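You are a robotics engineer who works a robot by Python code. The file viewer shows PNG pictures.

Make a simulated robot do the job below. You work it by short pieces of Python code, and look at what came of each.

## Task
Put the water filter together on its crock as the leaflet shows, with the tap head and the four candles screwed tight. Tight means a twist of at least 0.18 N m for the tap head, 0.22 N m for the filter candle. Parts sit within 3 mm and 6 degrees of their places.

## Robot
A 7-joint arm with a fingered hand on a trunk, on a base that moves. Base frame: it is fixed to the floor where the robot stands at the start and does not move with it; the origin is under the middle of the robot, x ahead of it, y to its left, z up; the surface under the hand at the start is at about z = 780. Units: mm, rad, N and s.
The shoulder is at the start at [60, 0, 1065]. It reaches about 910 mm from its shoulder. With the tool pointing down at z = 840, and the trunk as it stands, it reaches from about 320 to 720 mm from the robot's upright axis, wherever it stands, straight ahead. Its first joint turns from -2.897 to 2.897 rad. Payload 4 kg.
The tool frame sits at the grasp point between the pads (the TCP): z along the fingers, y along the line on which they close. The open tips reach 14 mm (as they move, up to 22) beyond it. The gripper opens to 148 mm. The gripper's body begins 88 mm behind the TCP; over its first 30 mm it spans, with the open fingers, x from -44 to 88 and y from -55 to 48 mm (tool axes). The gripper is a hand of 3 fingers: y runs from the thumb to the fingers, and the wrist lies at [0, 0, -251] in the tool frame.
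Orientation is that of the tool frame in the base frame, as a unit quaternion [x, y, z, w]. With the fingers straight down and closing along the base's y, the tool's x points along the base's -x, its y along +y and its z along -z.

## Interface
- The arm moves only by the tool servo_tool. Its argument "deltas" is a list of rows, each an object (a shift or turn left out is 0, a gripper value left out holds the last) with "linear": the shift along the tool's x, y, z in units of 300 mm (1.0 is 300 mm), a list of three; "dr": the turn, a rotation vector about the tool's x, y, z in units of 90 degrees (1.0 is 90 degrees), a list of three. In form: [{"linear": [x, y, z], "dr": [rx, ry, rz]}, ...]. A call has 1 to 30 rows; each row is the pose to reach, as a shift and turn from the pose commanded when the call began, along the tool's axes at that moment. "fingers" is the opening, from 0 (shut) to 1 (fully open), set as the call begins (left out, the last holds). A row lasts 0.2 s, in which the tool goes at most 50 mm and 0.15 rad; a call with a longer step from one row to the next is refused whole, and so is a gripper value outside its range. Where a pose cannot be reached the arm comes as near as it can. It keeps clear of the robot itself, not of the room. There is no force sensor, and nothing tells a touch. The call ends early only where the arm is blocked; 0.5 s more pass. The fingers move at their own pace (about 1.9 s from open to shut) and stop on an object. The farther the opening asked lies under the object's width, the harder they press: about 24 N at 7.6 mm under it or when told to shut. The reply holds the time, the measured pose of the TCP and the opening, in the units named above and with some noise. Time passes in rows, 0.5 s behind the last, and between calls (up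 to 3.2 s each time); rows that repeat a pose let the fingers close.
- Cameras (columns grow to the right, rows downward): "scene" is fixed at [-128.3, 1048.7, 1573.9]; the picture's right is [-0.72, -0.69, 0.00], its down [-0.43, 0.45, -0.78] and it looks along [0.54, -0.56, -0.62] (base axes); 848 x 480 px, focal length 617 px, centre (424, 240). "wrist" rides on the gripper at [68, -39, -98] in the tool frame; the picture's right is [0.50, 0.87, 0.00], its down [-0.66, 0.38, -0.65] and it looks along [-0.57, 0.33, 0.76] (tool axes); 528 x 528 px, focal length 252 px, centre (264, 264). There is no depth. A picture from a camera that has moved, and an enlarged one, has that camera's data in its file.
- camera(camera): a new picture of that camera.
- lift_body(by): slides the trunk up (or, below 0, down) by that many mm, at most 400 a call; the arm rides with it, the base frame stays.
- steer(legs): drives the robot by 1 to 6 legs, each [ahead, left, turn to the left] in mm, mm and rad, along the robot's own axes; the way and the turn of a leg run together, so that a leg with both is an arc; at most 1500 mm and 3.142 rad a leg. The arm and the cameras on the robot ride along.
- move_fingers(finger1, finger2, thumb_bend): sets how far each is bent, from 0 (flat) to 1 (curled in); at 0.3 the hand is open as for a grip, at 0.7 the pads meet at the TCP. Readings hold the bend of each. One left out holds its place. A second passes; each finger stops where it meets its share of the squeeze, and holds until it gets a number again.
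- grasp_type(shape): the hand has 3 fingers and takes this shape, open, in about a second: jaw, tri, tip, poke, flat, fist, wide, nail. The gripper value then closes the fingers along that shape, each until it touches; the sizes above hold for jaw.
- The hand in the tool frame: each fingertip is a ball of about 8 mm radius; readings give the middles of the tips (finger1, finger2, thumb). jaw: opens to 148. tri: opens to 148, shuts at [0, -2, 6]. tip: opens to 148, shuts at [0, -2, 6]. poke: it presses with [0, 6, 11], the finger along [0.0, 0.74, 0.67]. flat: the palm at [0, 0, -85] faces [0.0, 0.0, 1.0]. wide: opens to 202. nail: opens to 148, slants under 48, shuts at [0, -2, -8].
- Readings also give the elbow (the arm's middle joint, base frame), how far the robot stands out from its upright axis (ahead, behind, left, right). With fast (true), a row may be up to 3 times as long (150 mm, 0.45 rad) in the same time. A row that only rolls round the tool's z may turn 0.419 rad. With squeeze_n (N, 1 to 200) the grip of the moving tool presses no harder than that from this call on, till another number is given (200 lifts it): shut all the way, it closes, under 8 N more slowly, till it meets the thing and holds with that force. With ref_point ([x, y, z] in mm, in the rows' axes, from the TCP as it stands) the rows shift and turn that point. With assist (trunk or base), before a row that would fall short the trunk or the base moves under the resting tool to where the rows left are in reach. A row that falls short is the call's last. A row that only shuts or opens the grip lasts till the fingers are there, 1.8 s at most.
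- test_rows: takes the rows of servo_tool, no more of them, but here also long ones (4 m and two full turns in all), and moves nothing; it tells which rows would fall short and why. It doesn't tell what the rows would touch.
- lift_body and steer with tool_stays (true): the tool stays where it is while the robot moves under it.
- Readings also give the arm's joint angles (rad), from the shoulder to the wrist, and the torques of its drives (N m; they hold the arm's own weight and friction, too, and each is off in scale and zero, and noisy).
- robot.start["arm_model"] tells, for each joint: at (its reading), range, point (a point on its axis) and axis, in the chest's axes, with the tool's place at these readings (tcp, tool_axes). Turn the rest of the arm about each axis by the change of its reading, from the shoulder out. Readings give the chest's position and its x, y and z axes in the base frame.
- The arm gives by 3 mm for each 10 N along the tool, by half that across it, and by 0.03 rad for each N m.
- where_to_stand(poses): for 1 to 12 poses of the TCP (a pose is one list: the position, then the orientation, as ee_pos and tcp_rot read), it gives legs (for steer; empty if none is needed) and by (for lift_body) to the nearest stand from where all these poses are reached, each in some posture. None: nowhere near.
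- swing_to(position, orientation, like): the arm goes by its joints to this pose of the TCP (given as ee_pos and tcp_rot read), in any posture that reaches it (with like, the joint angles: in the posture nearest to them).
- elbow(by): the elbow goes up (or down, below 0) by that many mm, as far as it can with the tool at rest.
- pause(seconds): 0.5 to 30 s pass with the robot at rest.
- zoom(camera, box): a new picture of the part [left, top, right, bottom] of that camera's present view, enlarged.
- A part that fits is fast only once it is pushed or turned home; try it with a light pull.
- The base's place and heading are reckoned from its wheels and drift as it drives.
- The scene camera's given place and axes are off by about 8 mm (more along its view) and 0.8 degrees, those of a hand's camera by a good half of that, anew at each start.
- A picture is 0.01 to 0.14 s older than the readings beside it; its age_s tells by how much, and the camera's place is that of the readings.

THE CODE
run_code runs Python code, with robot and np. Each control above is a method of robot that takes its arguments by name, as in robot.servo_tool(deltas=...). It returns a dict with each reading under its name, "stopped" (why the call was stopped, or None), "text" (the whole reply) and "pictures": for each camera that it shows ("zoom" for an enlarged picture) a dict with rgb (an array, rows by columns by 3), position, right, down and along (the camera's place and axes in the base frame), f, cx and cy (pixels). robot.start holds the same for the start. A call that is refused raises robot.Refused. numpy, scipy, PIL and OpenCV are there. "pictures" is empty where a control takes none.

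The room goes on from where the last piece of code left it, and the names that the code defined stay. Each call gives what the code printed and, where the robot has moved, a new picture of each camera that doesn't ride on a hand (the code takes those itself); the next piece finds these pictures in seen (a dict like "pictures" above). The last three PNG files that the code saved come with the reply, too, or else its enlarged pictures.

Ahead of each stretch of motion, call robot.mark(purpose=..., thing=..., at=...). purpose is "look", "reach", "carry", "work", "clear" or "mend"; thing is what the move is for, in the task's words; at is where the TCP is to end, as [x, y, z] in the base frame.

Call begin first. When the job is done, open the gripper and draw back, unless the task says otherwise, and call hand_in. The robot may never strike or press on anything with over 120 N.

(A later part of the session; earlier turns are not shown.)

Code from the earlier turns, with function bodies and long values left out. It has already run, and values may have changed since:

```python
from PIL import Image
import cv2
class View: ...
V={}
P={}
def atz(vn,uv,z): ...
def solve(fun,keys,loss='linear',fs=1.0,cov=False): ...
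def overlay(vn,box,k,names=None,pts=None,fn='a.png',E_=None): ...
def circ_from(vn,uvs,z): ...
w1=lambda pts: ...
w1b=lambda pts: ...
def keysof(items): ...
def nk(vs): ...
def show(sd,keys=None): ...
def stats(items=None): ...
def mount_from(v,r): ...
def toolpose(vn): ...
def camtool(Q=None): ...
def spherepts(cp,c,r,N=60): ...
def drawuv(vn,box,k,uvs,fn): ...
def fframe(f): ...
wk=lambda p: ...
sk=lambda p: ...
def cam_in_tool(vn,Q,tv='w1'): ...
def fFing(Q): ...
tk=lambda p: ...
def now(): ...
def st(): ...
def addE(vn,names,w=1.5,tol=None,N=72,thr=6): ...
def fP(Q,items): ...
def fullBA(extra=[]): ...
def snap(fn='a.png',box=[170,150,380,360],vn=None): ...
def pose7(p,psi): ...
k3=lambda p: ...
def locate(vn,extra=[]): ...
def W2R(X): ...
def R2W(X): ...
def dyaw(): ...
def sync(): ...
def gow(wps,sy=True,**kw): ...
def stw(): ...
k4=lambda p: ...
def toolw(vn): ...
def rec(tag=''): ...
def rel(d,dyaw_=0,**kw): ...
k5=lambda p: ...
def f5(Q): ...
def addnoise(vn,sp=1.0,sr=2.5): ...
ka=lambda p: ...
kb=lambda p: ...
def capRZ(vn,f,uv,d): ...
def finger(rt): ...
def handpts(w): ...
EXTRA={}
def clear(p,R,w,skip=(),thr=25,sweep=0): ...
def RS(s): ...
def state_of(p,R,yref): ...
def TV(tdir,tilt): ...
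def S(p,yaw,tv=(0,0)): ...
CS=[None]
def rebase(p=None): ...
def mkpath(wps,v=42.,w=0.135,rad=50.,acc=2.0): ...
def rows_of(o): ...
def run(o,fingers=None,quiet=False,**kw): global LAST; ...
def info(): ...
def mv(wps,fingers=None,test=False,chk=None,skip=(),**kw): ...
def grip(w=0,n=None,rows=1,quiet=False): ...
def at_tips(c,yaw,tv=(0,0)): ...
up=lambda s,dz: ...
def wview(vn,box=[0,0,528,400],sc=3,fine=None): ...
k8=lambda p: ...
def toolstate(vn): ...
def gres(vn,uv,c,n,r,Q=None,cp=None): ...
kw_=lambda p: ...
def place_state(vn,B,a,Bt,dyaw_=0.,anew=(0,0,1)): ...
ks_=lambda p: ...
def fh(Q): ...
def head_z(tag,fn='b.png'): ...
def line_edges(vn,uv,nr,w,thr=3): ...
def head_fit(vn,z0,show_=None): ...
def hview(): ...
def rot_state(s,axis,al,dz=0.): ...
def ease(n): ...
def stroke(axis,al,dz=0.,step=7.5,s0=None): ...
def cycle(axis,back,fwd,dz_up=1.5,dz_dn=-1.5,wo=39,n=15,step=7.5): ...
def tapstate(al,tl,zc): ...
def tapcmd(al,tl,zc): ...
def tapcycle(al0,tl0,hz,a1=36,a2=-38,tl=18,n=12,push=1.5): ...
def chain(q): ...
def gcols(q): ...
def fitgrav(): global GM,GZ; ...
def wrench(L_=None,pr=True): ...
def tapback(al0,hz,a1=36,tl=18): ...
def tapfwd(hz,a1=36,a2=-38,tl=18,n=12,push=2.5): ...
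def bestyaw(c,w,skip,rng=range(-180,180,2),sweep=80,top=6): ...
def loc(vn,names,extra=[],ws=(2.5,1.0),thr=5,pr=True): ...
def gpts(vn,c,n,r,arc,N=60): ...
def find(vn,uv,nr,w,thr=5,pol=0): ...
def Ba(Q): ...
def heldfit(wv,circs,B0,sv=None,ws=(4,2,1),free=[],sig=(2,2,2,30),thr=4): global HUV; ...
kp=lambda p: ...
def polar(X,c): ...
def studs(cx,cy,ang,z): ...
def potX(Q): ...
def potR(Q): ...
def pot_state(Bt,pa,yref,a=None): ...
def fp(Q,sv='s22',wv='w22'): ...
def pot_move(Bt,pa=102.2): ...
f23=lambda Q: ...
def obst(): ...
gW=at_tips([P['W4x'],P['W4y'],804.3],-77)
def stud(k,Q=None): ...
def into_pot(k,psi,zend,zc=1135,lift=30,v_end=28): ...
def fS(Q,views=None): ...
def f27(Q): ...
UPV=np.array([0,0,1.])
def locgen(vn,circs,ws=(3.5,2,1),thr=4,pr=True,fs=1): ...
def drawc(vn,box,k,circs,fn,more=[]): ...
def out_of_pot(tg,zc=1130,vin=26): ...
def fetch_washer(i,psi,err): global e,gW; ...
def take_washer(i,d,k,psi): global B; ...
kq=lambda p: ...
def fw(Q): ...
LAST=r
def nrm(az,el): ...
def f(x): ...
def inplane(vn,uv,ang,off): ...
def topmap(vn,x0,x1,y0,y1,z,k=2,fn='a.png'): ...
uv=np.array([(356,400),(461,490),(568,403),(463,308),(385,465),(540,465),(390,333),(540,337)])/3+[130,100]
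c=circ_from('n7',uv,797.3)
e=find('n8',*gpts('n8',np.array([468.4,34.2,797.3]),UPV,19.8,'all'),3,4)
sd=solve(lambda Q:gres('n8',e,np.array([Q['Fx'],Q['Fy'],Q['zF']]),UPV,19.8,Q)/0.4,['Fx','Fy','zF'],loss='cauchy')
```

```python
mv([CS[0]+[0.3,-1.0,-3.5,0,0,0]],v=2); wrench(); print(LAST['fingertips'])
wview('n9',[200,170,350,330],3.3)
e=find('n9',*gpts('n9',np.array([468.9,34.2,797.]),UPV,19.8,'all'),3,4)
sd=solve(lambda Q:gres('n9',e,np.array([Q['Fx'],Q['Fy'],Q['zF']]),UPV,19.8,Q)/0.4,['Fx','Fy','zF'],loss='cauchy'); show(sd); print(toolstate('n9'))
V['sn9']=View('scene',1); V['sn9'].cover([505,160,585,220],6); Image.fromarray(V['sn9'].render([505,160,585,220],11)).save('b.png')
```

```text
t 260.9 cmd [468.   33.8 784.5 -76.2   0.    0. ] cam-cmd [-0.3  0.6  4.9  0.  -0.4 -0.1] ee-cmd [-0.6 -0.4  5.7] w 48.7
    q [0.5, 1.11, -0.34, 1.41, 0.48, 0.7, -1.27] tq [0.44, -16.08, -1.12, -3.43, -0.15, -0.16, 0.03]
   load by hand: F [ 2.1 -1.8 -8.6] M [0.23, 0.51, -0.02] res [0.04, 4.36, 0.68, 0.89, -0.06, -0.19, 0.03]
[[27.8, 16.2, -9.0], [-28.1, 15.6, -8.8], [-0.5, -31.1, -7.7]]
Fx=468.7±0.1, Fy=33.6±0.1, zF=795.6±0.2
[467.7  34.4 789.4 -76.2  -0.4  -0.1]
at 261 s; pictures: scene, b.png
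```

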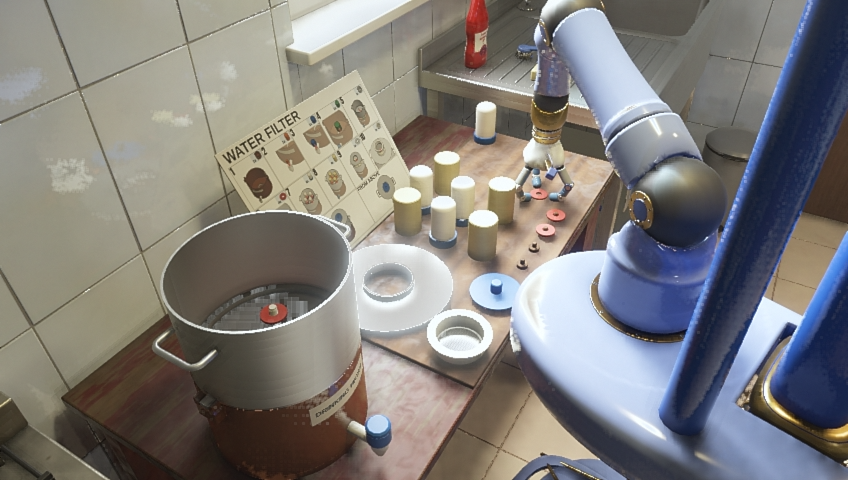

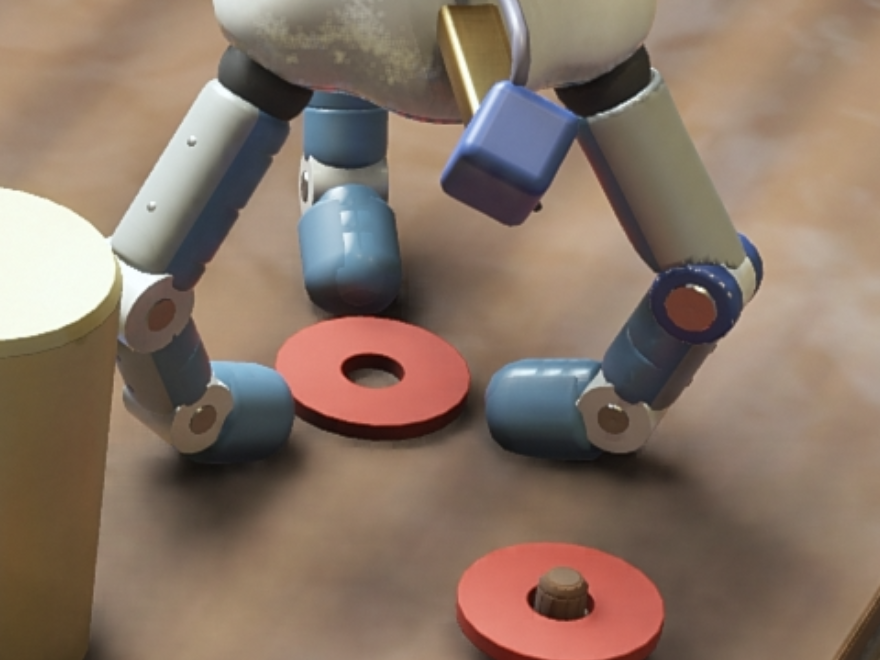

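```python
r=run([up(CS[0],0.8)],fingers=0,squeeze_n=5); wrench(); print(LAST['fingertips'],LAST['bend'])
wview('n10',[200,170,350,330],3.3)
e=find('n10',*gpts('n10',np.array([468.7,33.9,796.5]),UPV,19.8,'all'),3,4)
sd=solve(lambda Q:gres('n10',e,np.array([Q['Fx'],Q['Fy'],Q['zF']]),UPV,19.8,Q)/0.4,['Fx','Fy','zF'],loss='cauchy'); show(sd); print(toolstate('n10'))
drawc('n10',[200,170,350,330],5.5,[((P['Fx'],P['Fy'],P['zF']),19.8,'all'),((P['Fx'],P['Fy'],P['zF']),6.5,'all')],'a.png')
V['sn9']=View('scene',1); V['sn9'].cover([505,160,585,220],6); Image.fromarray(V['sn9'].render([505,160,585,220],11)).save('b.png')
```

```text
t 261.6 cmd [468.   33.8 785.3 -76.2   0.    0. ] cam-cmd [-0.   0.4  3.7  0.  -0.5 -0.1] ee-cmd [-0.5 -1.   4. ] w 36.7
    q [0.5, 1.11, -0.34, 1.4, 0.47, 0.71, -1.26] tq [0.68, -17.37, -1.47, -4.25, -0.13, 0.09, -0.01]
   load by hand: F [ 2.5 -2.8 -5.6] M [0.71, 0.68, 0.01] res [0.28, 3.1, 0.33, 0.09, -0.04, 0.07, -0.01]
[[22.4, 13.6, -9.9], [-21.3, 12.8, -8.7], [-0.1, -24.6, -7.4]] [0.66, 0.65, 0.54]
Fx=467.9±0.1, Fy=33.7±0.1, zF=795.2±0.2
[468.   34.2 789.  -76.2  -0.5  -0.1]
at 262 s; pictures: scene, a.png, b.png
```

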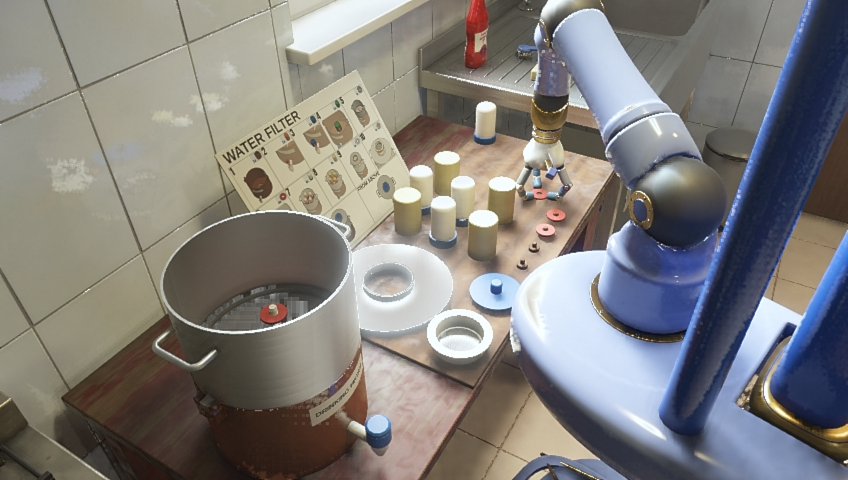

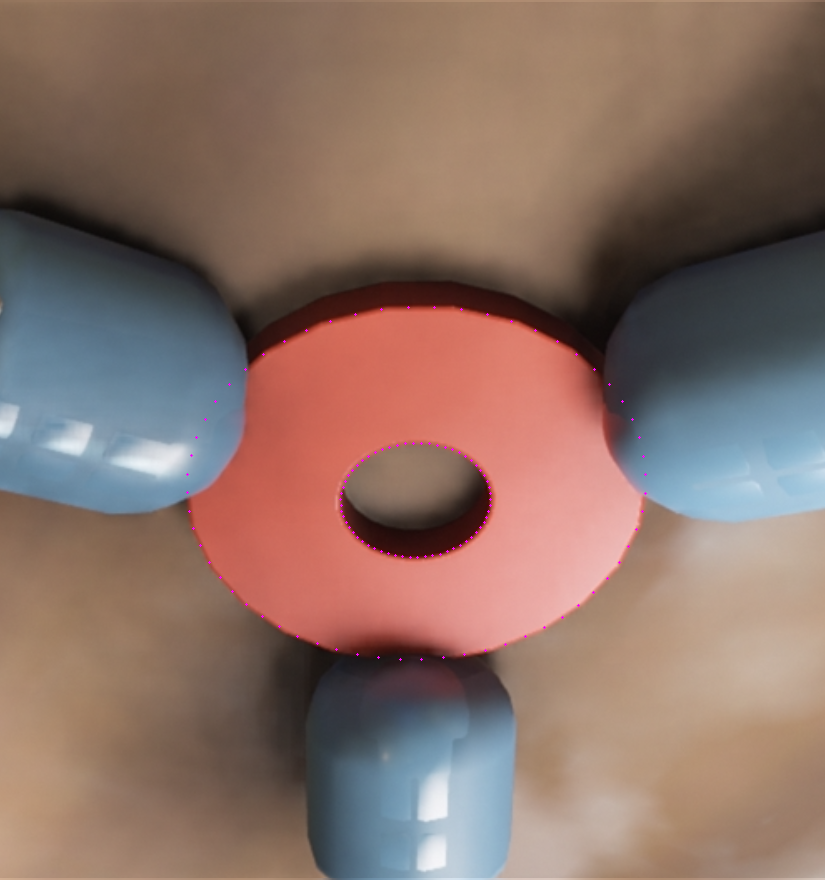

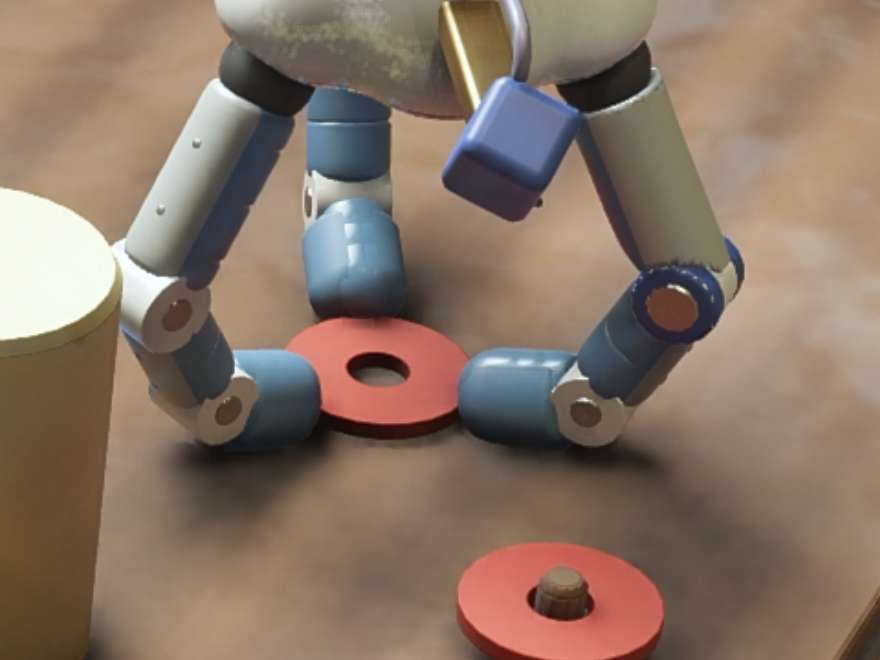

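```python
mv([up(CS[0],32)],v=8); print(LAST['fingertips'],LAST['bend'])
wview('n11',[200,170,350,330],3.3)
Image.fromarray(V['n11'].render([200,170,350,330],5.5)).save('a.png')
V['sn11']=View('scene',1); V['sn11'].cover([505,150,585,210],6); Image.fromarray(V['sn11'].render([505,150,585,210],11)).save('b.png')
```

```text
t 263.3 cmd [468.   33.8 817.3 -76.2   0.    0. ] cam-cmd [-0.4  1.6  2.6  0.  -0.5 -0.1] ee-cmd [0.7 0.4 2.6] w 33.6
    q [0.47, 1.05, -0.38, 1.43, 0.49, 0.75, -1.28] tq [0.17, -19.67, -2.31, -4.81, -0.18, 0.14, 0.08]
[[20.6, 12.4, -9.2], [-21.4, 12.1, -7.0], [-0.1, -24.6, -7.4]] [0.66, 0.66, 0.54]
at 263 s; pictures: scene, a.png, b.png
```

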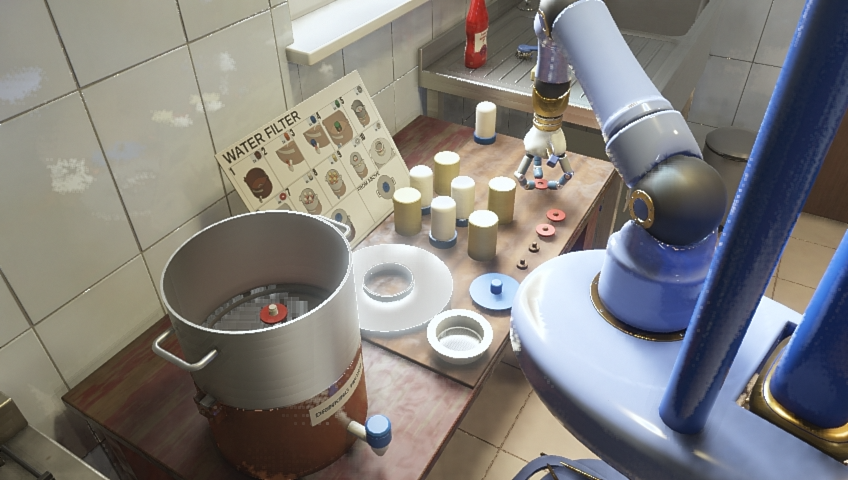

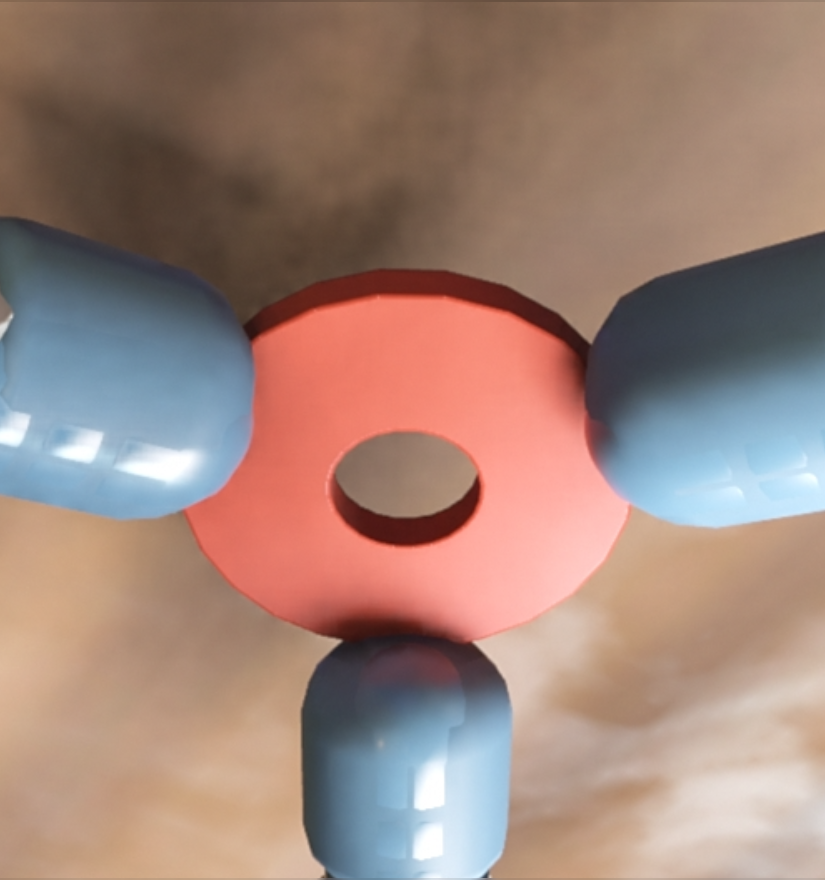

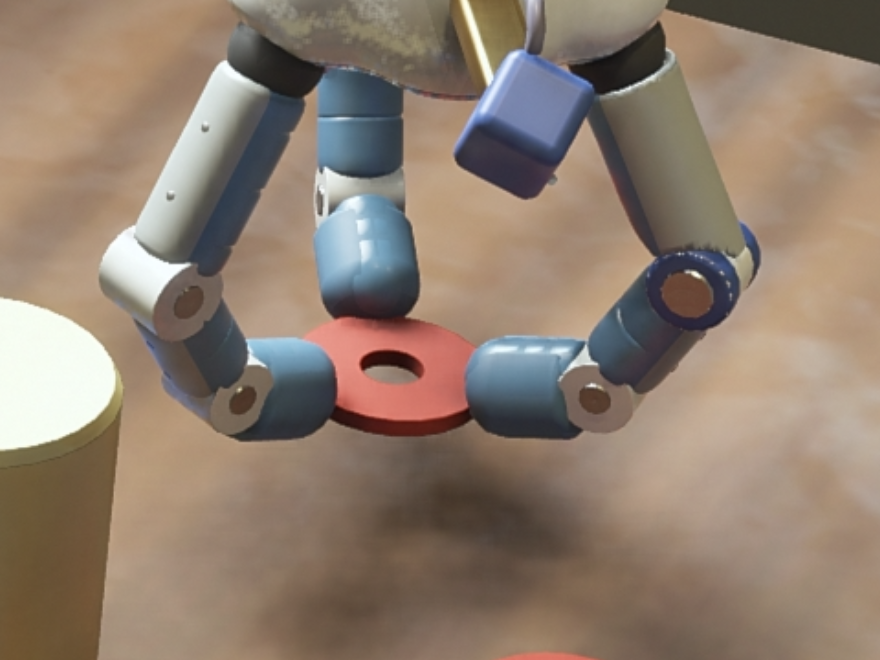

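```python
wview('n12',[200,170,350,330],3.3)
pt,Rt=toolw('n12'); print(toolstate('n12'))
B,a=heldfit('n12',[(0,19.8,'all',None),(0,6.5,'all',None)],pt+[0,0,5],ws=(3,1.5,1)); print('rel',B-pt,a)
drawuv('n12',[200,170,350,330],5.5,HUV['n12'],'a.png')
for nm,uv,ang,off in [('f1 PIP',(188,300),74,10.5),('f1 DIP',(242,399),74,9.5),('th PIP',(687,293),194,-11.5),('th DIP',(593,398),194,-9.5)]:
    print(nm,inplane('sn11',np.array(uv)/11+[505,150],ang,off))
pt,Rt=toolw('n8')
for nm,uv,ang,off in [('f1 PIP',(157,312),74,10.5),('f1 DIP',(199,417),74,9.5),('th PIP',(685,302),194,-11.5),('th DIP',(609,416),194,-9.5)]:
    print(nm,inplane('sn8',np.array(uv)/11+[505,160],ang,off))
print(finger(33.6/2+8),finger(48/2+8))
```

```text
[467.6  35.4 819.9 -76.2  -0.5  -0.1]
Bx=466.6±0.2, By=34.5±0.2, Bz=824.9±0.4, ax=-11.9±7.4, ay=-9.2±7.5
    [('n12', 43, 0.13), ('n12', 60, 0.11)]
rel [-1.  -0.8  5. ] [-0. -0.  1.]
f1 PIP [64.9 49. ]
f1 DIP [47.4 19.3]
th PIP [60.7 47.6]
th DIP [44.8 17.2]
f1 PIP [67.4 50.1]
f1 DIP [52.8 19.2]
th PIP [65.8 50.2]
th DIP [53.7 17.9]
[[ 38.6 -86.7]
 [ 52.9 -43.2]
 [ 40.9 -11.6]
 [ 24.8   5.8]] [[ 38.6 -86.7]
 [ 57.  -44.7]
 [ 47.2 -12.4]
 [ 32.    5.8]]
at 263 s; pictures: a.png
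```

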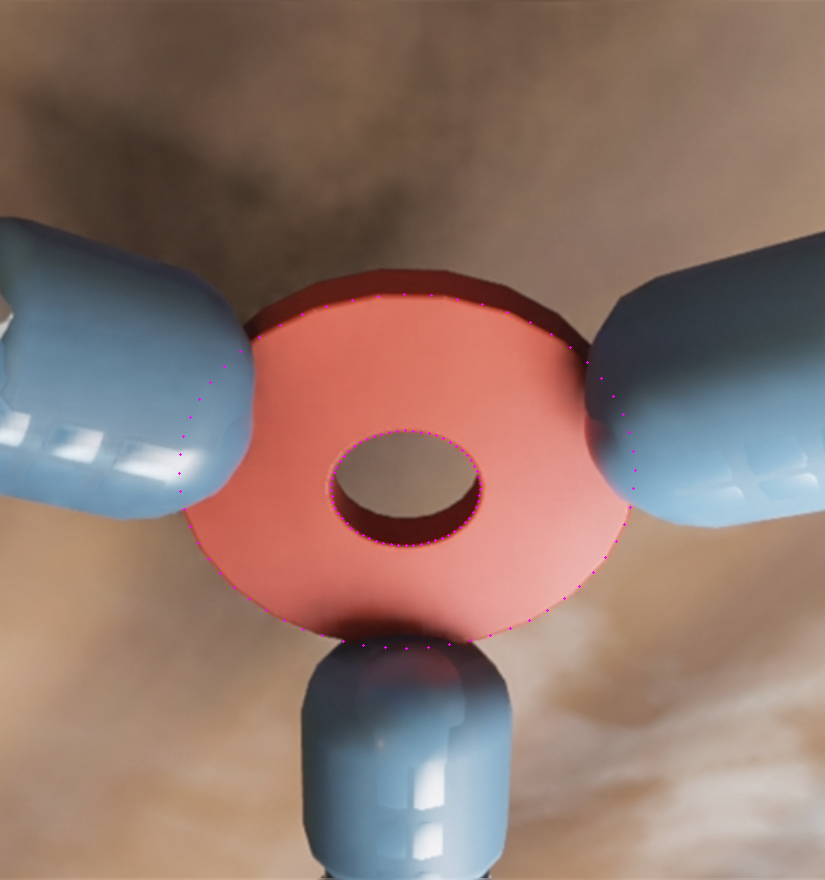

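```python
k=2; psi=-92.8; st_=stud(k); tv=TV(57,4); inw=np.array([np.cos(np.radians(57)),np.sin(np.radians(57)),0])
robot.mark(purpose='carry',thing='washer',at=np.r_[st_[:2],944].round().tolist())
e_=S(np.r_[st_[:2]+[2.3,1.2],956.5],psi,tv); s0_=CS[0]
wps=[(S([s0_[0]-5,s0_[1]+15,950],-78),30),S([430,430,1125],-86,tv/2),S(np.r_[e_[:2]+inw[:2]*14,1135],psi,tv),(S(np.r_[e_[:2]+inw[:2]*8,985],psi,tv),26),(e_,10)]
o=mv(wps,test=True,chk=70,rad=[60,90,25,14]); run(o); wrench()
vn='wp2'; wview(vn,[0,0,528,400],2.5,fine=[225,200,330,300])
overlay(vn,[0,0,528,400],2.0,fn='b.png',names=[],pts=[stud(j) for j in range(4)]); overlay(vn,[220,190,340,310],7,fn='a.png',names=[],pts=[stud(k)])
```

```text
rows 32 clear {'board': (9.9, 'f12', [468.0, 34.0, 817.0]), 'pot': (3.7, 'th0', [387.0, 726.0, 956.0]), 'hd10': (9.9, 'f20', [387.0, 726.0, 956.0]), 'floor': (0.9, 'f12', [387.0, 726.0, 956.0]), 'hd11': (14.7, 'f20', [387.0, 726.0, 956.0])}
every row is in reach
fingertips at the last pose, as now bent (base frame): [[397.0, 755.0, 964.0], [395.0, 713.0, 965.0], [359.0, 735.0, 965.0]]
t 270.6 cmd [386.9 726.  956.5 -92.8  -3.4   2.2] cam-cmd [-0.  -0.2  0.7  0.3 -0.4  0. ] ee-cmd [-0.5 -0.  -1.5] w 33.5
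    q [-0.97, 0.63, -0.22, 1.7, 0.14, 0.91, 0.74] tq [0.44, -15.85, -0.64, -5.69, -0.08, 0.22, 0.03]
   load by hand: F [1.7 1.7 0.3] M [-0.48, 0.51, -0.04] res [0.04, 0.47, -0.07, -0.66, 0.03, 0.1, 0.03]
at 271 s; pictures: scene, b.png, a.png
```

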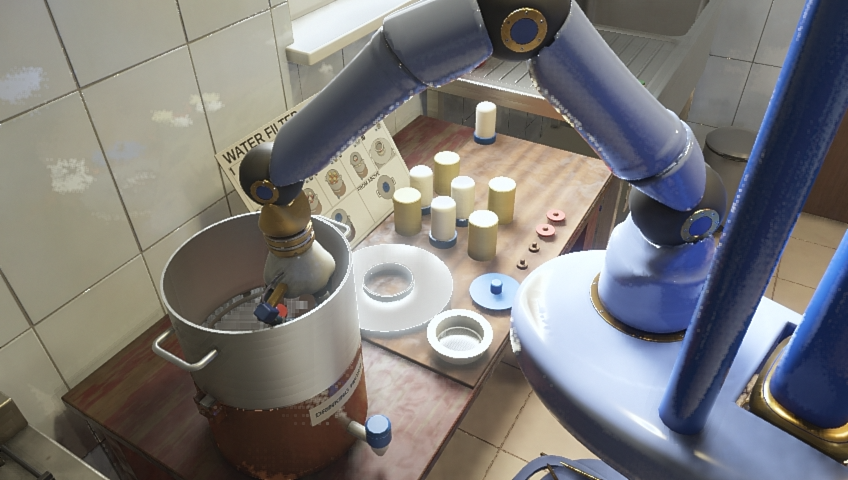

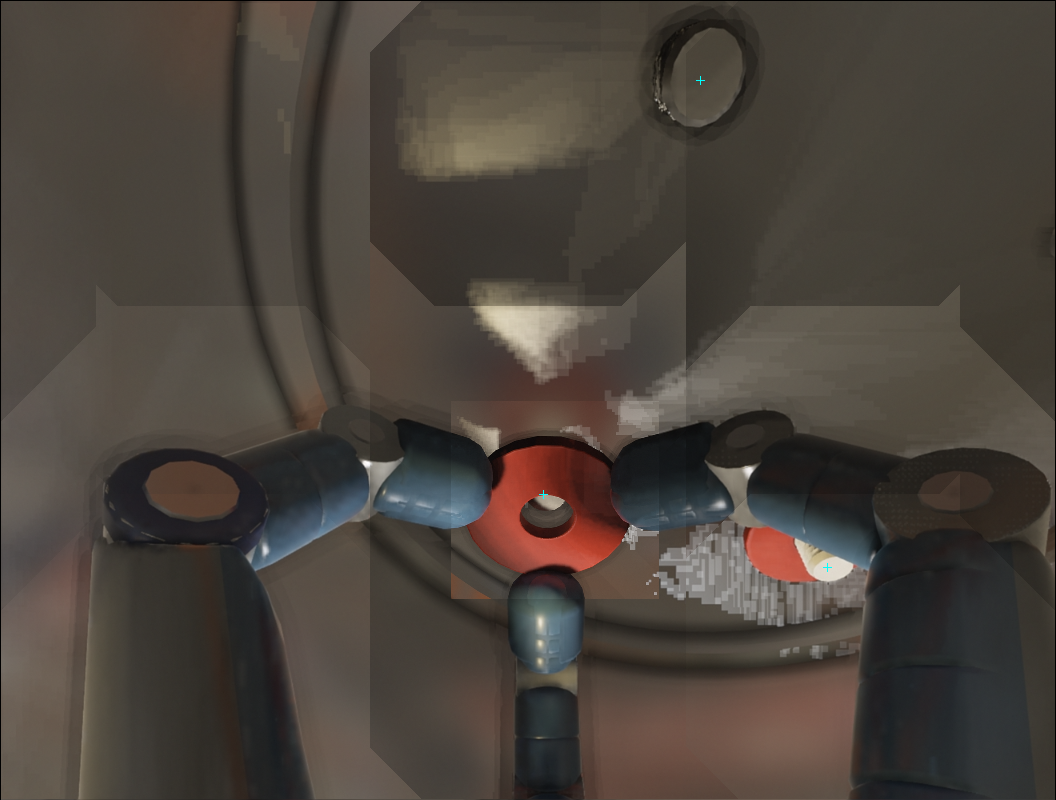

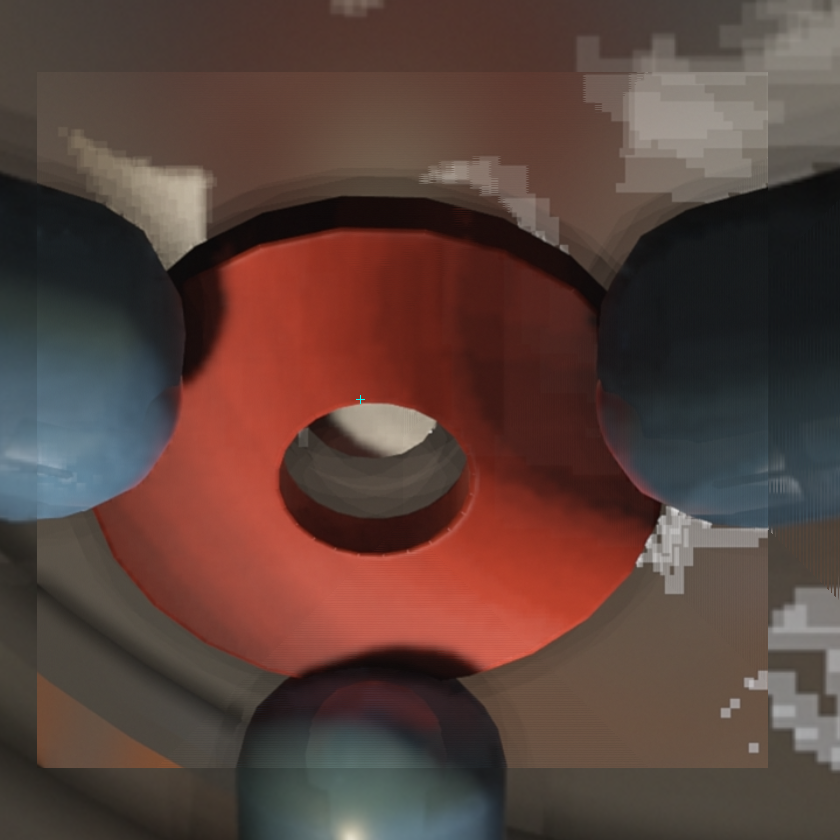

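```python
vn='wp2'
uvs=np.array([(305,428),(330,447),(370,457),(405,452),(436,430)])/7+[220,190]
e1=find(vn,*gpts(vn,stud(1),UPV,4.9,'all'),3,3)
u1=np.array([(668,85),(700,126),(745,70),(715,28)])/2
u3=np.array([(810,566),(830,581),(852,565)])/2
def f(Q): return np.r_[gres(vn,uvs,stud(2),UPV,4.9,Q)/0.3,gres(vn,u1,stud(1),UPV,4.9,Q)/1.0,gres(vn,u3,stud(3),UPV,4.9,Q)/1.0]
sd=solve(f,nk([vn])); show(sd); print(f(P).round(1))
pt,Rt=toolw(vn); print(toolstate(vn))
B,a=heldfit(vn,[(0,19.8,'all',None),(0,6.5,'all',None)],pt+[-1,0,5],ws=(3,1.5,1)); print('B',B,'a',a.round(3),'stud',stud(2))
drawc(vn,[220,190,340,310],7,[(stud(2),4.9,'all'),(stud(2)-[0,0,1],5.9,'all')],'a.png',more=HUV[vn])
drawc(vn,[300,0,450,310],3,[(stud(1),4.9,'all'),(stud(3),4.9,'all')],'b.png')
```

```text
wp2_x=-0.5±0.3, wp2_y=-0.4±0.3, wp2_z=-1.0±0.3, wp2_rx=-0.1±2.4, wp2_ry=-0.7±2.3, wp2_rz=-1.1±1.8
[ 1.5 -0.4 -0.9  0.   2.   1.8  1.7  1.3  1.7  2.  -0.2  0.2]
[386.3 725.4 956.2 -92.6  -3.7   2.2]
Bx=384.9±0.2, By=725.7±0.3, Bz=961.9±0.4, ax=-0.5±7.3, ay=56.0±8.6
    [('wp2', 40, 0.13), ('wp2', 59, 0.16)]
B [384.9 725.7 961.9] a [-0.   0.1  1. ] stud [384.6 724.8 953.1]
at 271 s; pictures: a.png, b.png
```

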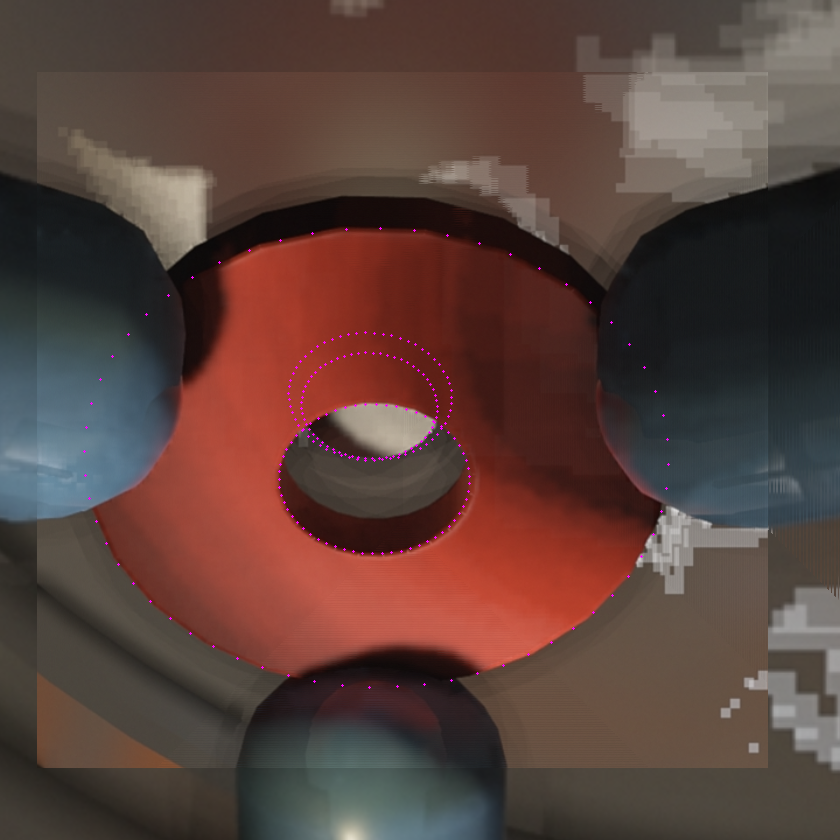

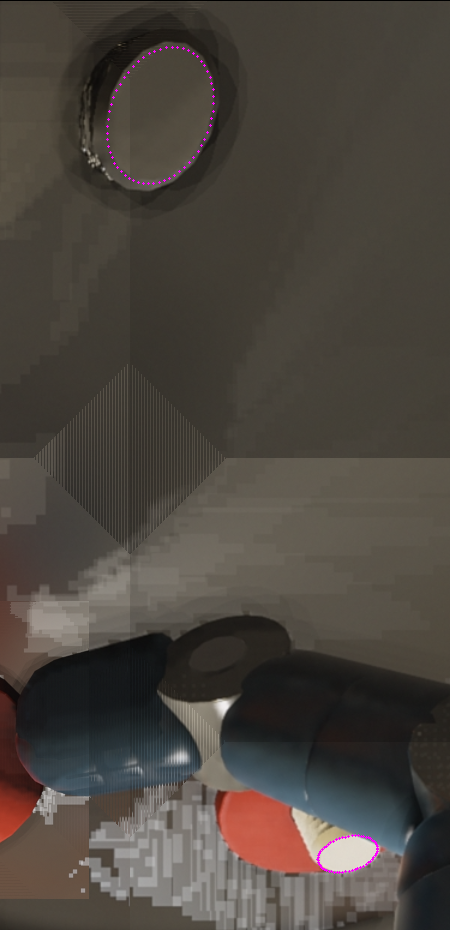

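```python
mv([(CS[0]+[-0.3,-0.7,-4,0,0,0],3),(CS[0]+[-0.3,-0.7,-13.5,0,0,0],4)],rad=2); w=wrench()
snap('a.png',[200,170,360,330],'wp2b')
```

```text
t 272.1 cmd [386.6 725.3 943.  -92.8  -3.4   2.2] cam-cmd [ 0.   1.2 -0.1  0.3 -0.4  0.1] ee-cmd [ 0.6 -1.2 -1.2] w 32.9
    q [-0.96, 0.65, -0.22, 1.7, 0.15, 0.87, 0.73] tq [0.34, -17.1, -0.5, -5.01, -0.04, 0.09, -0.09]
   load by hand: F [-0.3 -0.4  0.8] M [0.25, -0.0, 0.08] res [-0.06, -0.56, 0.07, -0.1, 0.07, -0.03, -0.09]
at 272 s; pictures: scene, a.png
```

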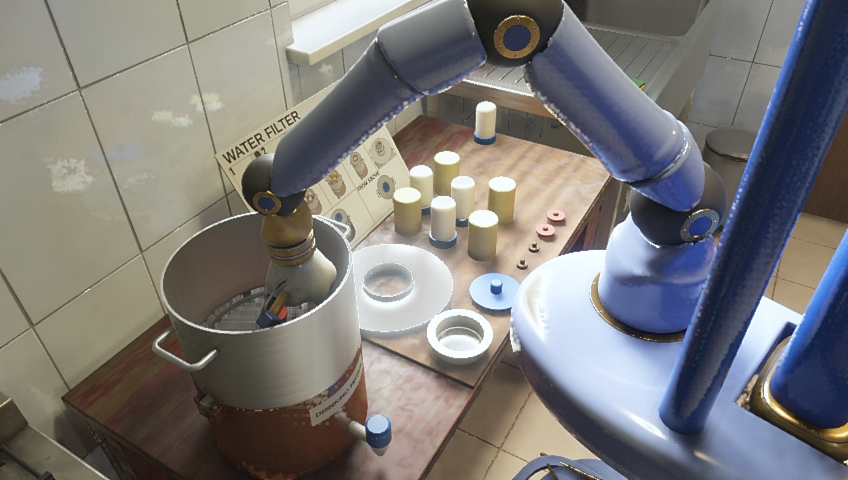

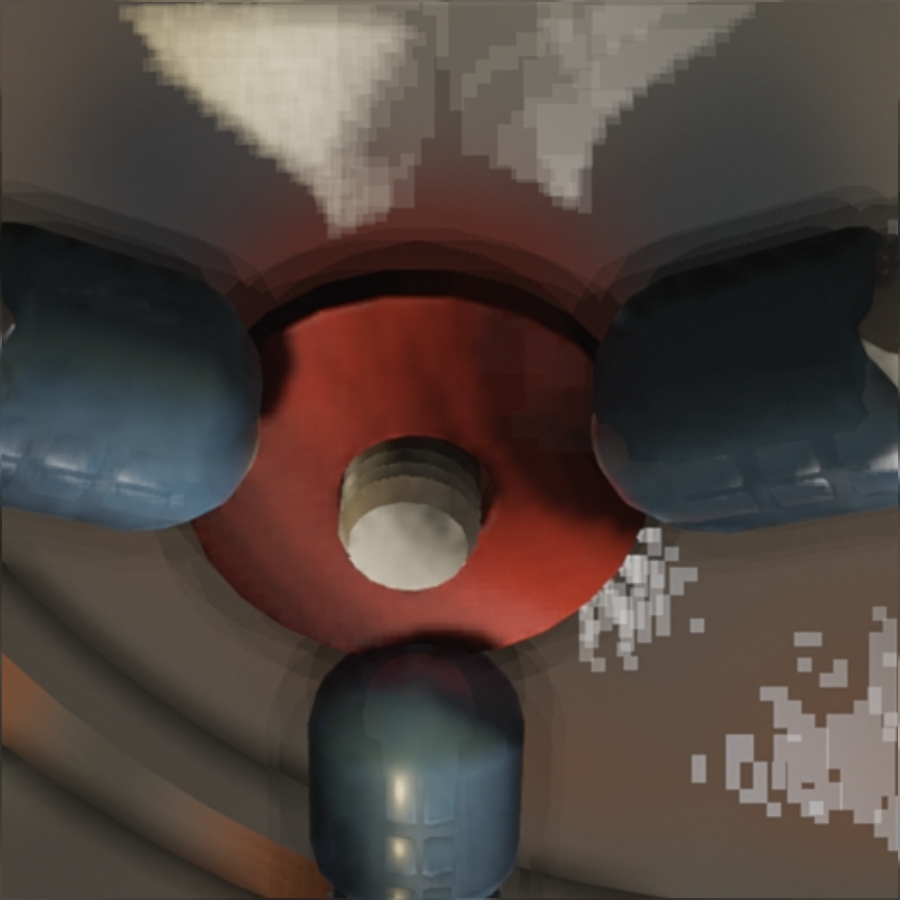

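```python
robot.mark(purpose='clear',thing='washer',at=[400,735,1130])
grip(45,quiet=True); print(LAST['width'],LAST['fingertips']); wrench()
snap('a.png',[180,150,380,350],'wp2c')
```

```text
47.1 [[25.7, 14.7, -7.6], [-25.6, 15.3, -8.3], [-0.1, -29.5, -7.5]]
   load by hand: F [0.4 0.6 0.2] M [-0.12, 0.12, -0.04] res [0.1, -0.03, 0.19, -0.27, 0.05, -0.01, 0.04]
at 273 s; pictures: scene, a.png
```

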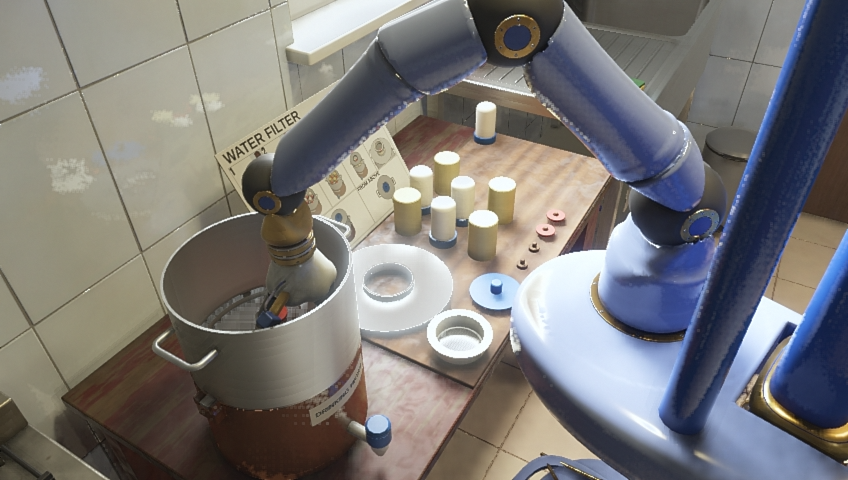

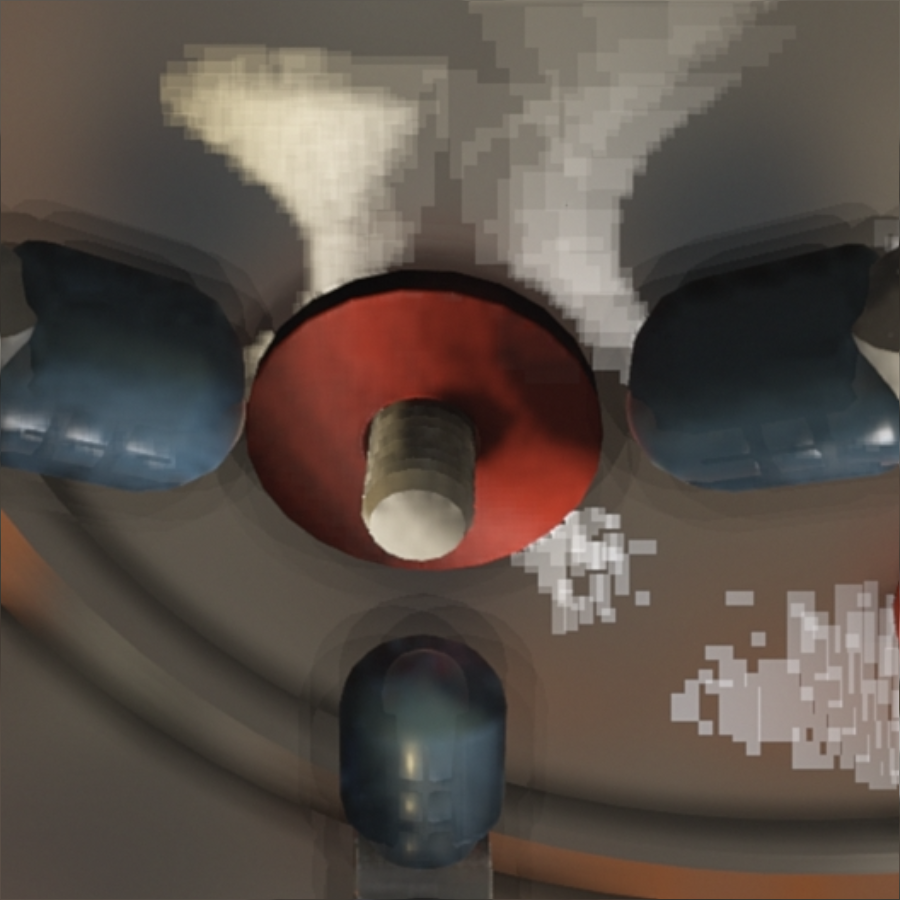

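```python
def fetch_n(i,psi,err,k_from):
    global gW
    gW=S([P[f'W{i}x'],P[f'W{i}y'],798.0],psi); s0_=CS[0]; inw=np.r_[P['Qx']-s0_[0],P['Qy']-s0_[1],0]; inw/=np.linalg.norm(inw)
    robot.mark(purpose='reach',thing='washer',at=gW[:3].round().tolist())
    tg=up(gW-err,5)
    wps=[(S(s0_[:3]+inw*4+[0,0,22],s0_[3],s0_[4:]),16),S(np.r_[s0_[:2]+inw[:2]*14,1130],s0_[3],s0_[4:]),S([415,430,1115],(s0_[3]+psi)/2),up(tg,160),(up(tg,26),26),(tg,10)]
    o=mv(wps,test=True,chk=70,rad=[12,30,90,60,10],skip=['W'+str(i),'floor','board'])
    r=run(o,fingers=48)
    vn=f'ww{i}'; wview(vn,[190,150,370,330],3); e=loc(vn,[f'W{i}'],pr=True); d=toolstate(vn)-gW; print('off',d)
    overlay(vn,[190,150,370,330],4,fn='a.png',names=[f'W{i}']); return d
d=fetch_n(1,-107,np.array([0.7,0.8,2.8,0,0,0]),2)
```

```text
rows 31 clear {'pot': (3.1, 'th0', [387.0, 725.0, 943.0]), 'hd10': (9.3, 'f20', [387.0, 725.0, 943.0]), 'hd11': (14.4, 'f20', [387.0, 725.0, 943.0])}
every row is in reach
fingertips at the last pose, as now bent (base frame): [[411.0, 116.0, 810.0], [396.0, 66.0, 810.0], [361.0, 103.0, 810.0]]
t 280.2 cmd [ 388.    87.6  800.2 -107.     0.     0. ] cam-cmd [-0.3 -1.   4.1  0.3 -0.4  0.2] ee-cmd [ 0.3 -1.9  1.8] w 48.0
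    q [0.44, 0.92, -0.39, 1.85, 0.66, 0.5, -0.99] tq [0.62, -17.09, -1.59, -3.34, -0.09, 0.03, -0.05]
ww1_x=0.6±0.3, ww1_y=0.2±0.3, ww1_z=-0.1±0.5, ww1_rx=0.6±2.4, ww1_ry=0.3±2.4, ww1_rz=0.3±2.5
ww1/W1:35 0.33
   tool-cmd [ 0.4 -0.7  4.   0.3 -0.3  0.2]
off [-0.3 -1.5  6.2  0.3 -0.3  0.2]
at 280 s; pictures: scene, a.png
```

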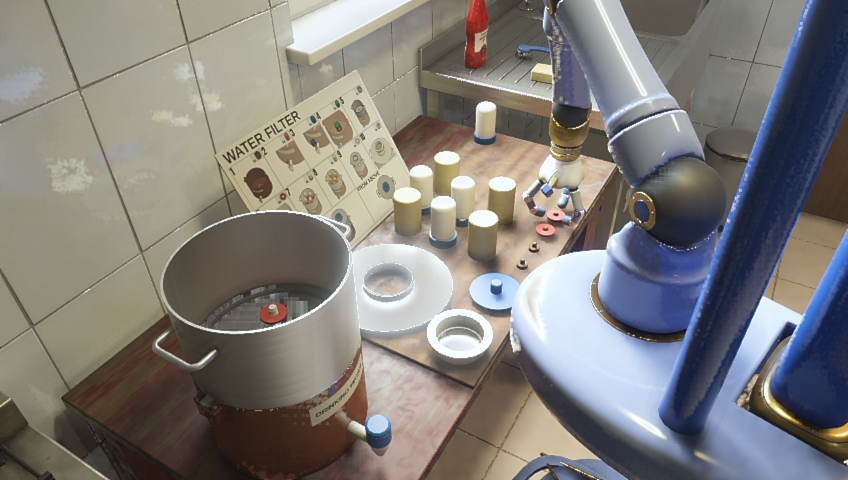

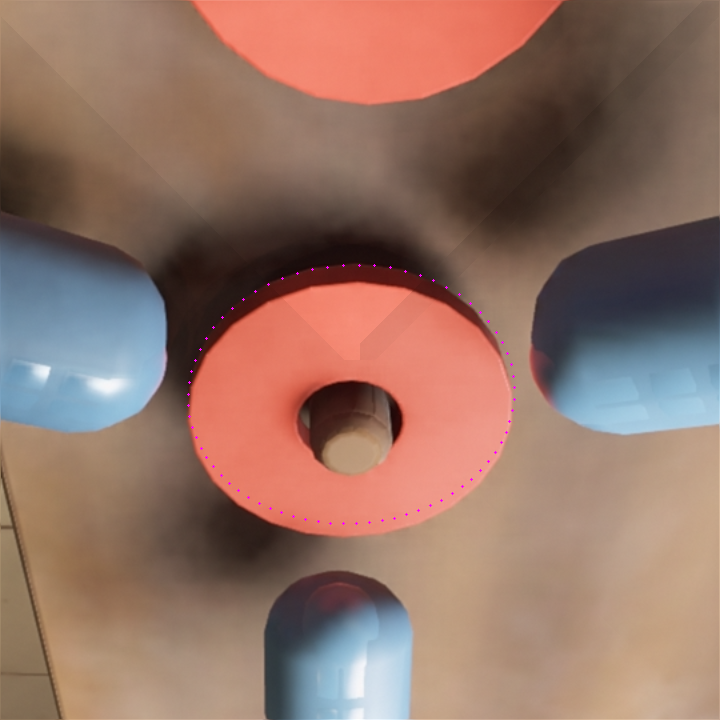

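```python
def topface(vn,box=[215,195,345,310],k=5):
    im=V[vn].render(box,k).astype(float); red=(im[...,0]-im[...,2]>55)&(im[...,0]>0.8*np.percentile(im[...,0][im[...,0]-im[...,2]>70],60))
    n,lab,st,ce=cv2.connectedComponentsWithStats(cv2.morphologyEx(red.astype(np.uint8),cv2.MORPH_OPEN,np.ones((5,5),np.uint8))); j=1+st[1:,4].argmax()
    cs,_=cv2.findContours((lab==j).astype(np.uint8),cv2.RETR_EXTERNAL,cv2.CHAIN_APPROX_NONE); c=max(cs,key=len)[::8,0]
    return (c+.5)/k+box[:2]
def washer_rel(vn,i):
    uv=topface(vn); c=circ_from(vn,uv,805.5); P['Fx'],P['Fy'],P['zF']=c[0],c[1],805.5
    sd=solve(lambda Q:gres(vn,uv,np.array([Q['Fx'],Q['Fy'],Q['zF']]),UPV,19.8,Q)/0.4,['Fx','Fy','zF'],loss='cauchy')
    e=find(vn,*gpts(vn,np.array([P['Fx'],P['Fy'],P['zF']]),UPV,19.8,'all'),1.0,4)
    sd=solve(lambda Q:gres(vn,e,np.array([Q['Fx'],Q['Fy'],Q['zF']]),UPV,19.8,Q)/0.4,['Fx','Fy','zF'],loss='cauchy'); show(sd)
    F=np.array([P['Fx'],P['Fy'],P['zF']]); d=toolstate(vn)[:3]-F; print('tool - washer top',d)
    drawc(vn,[200,170,360,330],5,[(F,19.8,'all'),(F,6.5,'all')],'a.png'); return d
d=washer_rel('ww1',1)
```

```text
Fx=389.1±0.1, Fy=86.4±0.1, zF=805.7±0.2
tool - washer top [-0.8  0.5 -1.5]
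at 280 s; pictures: a.png
```

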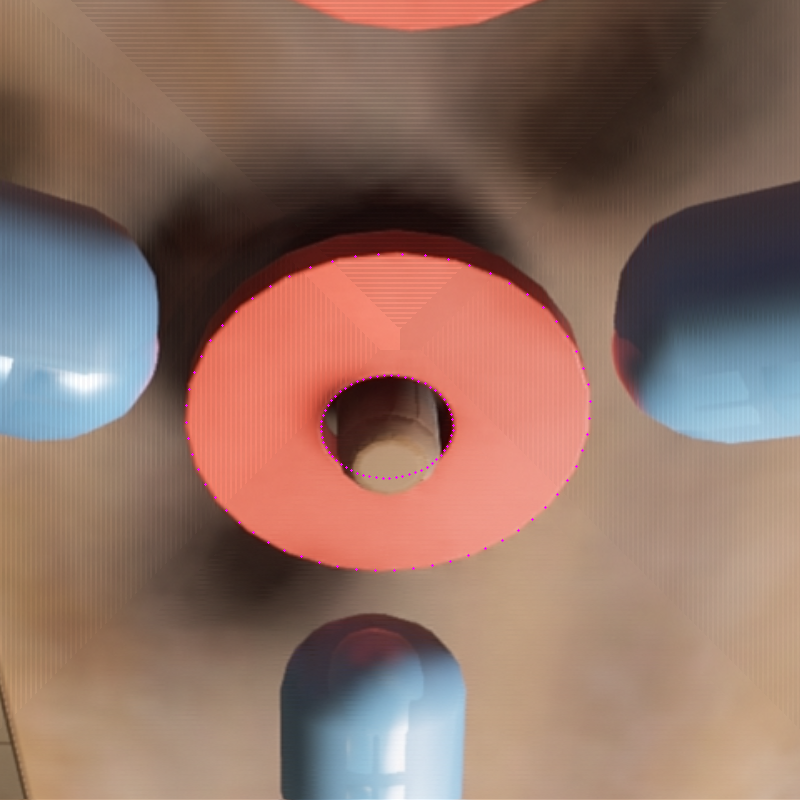

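```python
def pick_n(i,d):
    mv([CS[0]+np.r_[np.array([0.6,0.3,-8.0])-d,0,0,0]],v=4,quiet=True); r=grip(0,5,quiet=True); print(r['width'],r['fingertips'])
    assert 30<r['width']<41
    EXTRA.pop(f'W{i}')
def held_washer(vn):
    wview(vn,[200,170,360,330],3.3); pt,Rt=toolw(vn); print(LAST['width'])
    uv=topface(vn); c=circ_from(vn,uv,pt[2]+7)
    B,a=heldfit(vn,[(0,19.8,'all',None),(0,6.5,'all',None)],np.r_[c[:2],pt[2]+7],ws=(1.5,1)); print('rel',B-pt,a.round(3))
    drawuv(vn,[200,170,360,330],5,HUV[vn],'a.png'); return Rt.T@(B-pt),Rt.T@a
pick_n(1,d)
robot.mark(purpose='carry',thing='washer',at=np.r_[stud(0)[:2],944].round().tolist())
mv([up(CS[0],28)],v=8); bt,at_=held_washer('h1')
```

```text
34.4 [[20.8, 11.8, -7.9], [-19.6, 11.6, -9.4], [0.0, -26.1, -9.9]]
t 284.5 cmd [ 389.4   87.4  821.7 -107.     0.     0. ] cam-cmd [-0.5  1.7  1.8  0.4 -0.3  0.2] ee-cmd [-0.2 -0.6  0.8] w 33.0
    q [0.41, 0.87, -0.42, 1.86, 0.64, 0.54, -0.96] tq [0.55, -16.59, -2.34, -3.99, -0.12, 0.15, 0.04]
33.0
Bx=391.4±0.2, By=86.3±0.8, Bz=830.7±1.0, ax=4.4±17.2, ay=3.0±17.5
    [('h1', 10, 0.19), ('h1', 9, 0.2)]
rel [ 2.5 -2.8  7.2] [0. 0. 1.]
at 285 s; pictures: scene, a.png
```

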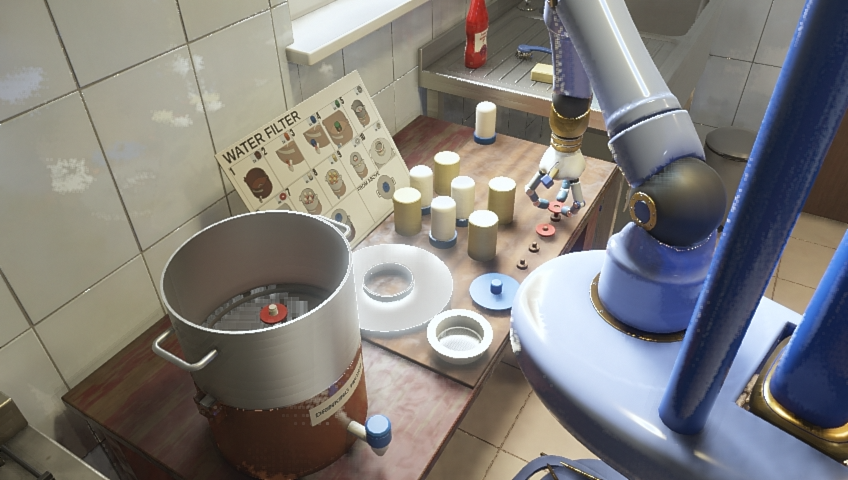

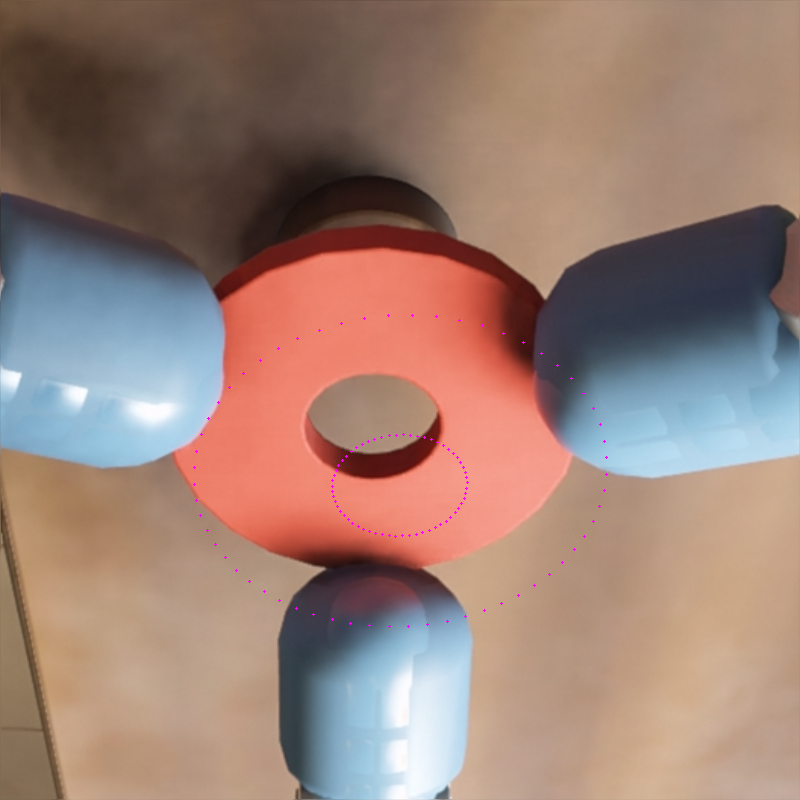

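```python
def held_washer2(vn,uvh,dz=4.5):
    pt,Rt=toolw(vn); B0=atz(vn,np.array(uvh,float),pt[2]+dz)
    B,a=heldfit(vn,[(0,19.8,'all',None),(0,6.5,'all',None)],B0,ws=(2,1.2,1),sig=(2,2,3,60)); print('rel',B-pt,np.round(a,3).tolist())
    drawuv(vn,[200,170,360,330],5,HUV[vn],'a.png'); return Rt.T@(B-pt),Rt.T@a
bt,at_=held_washer2('h1',np.array([373,425])/5+[200,170])
```

```text
Bx=387.7±0.1, By=90.6±0.3, Bz=827.8±0.4, ax=-7.4±6.8, ay=-15.7±8.1
    [('h1', 42, 0.1), ('h1', 60, 0.05)]
rel [-1.2  1.5  4.4] [-0.007, -0.016, 1.0]
at 285 s; pictures: a.png
```

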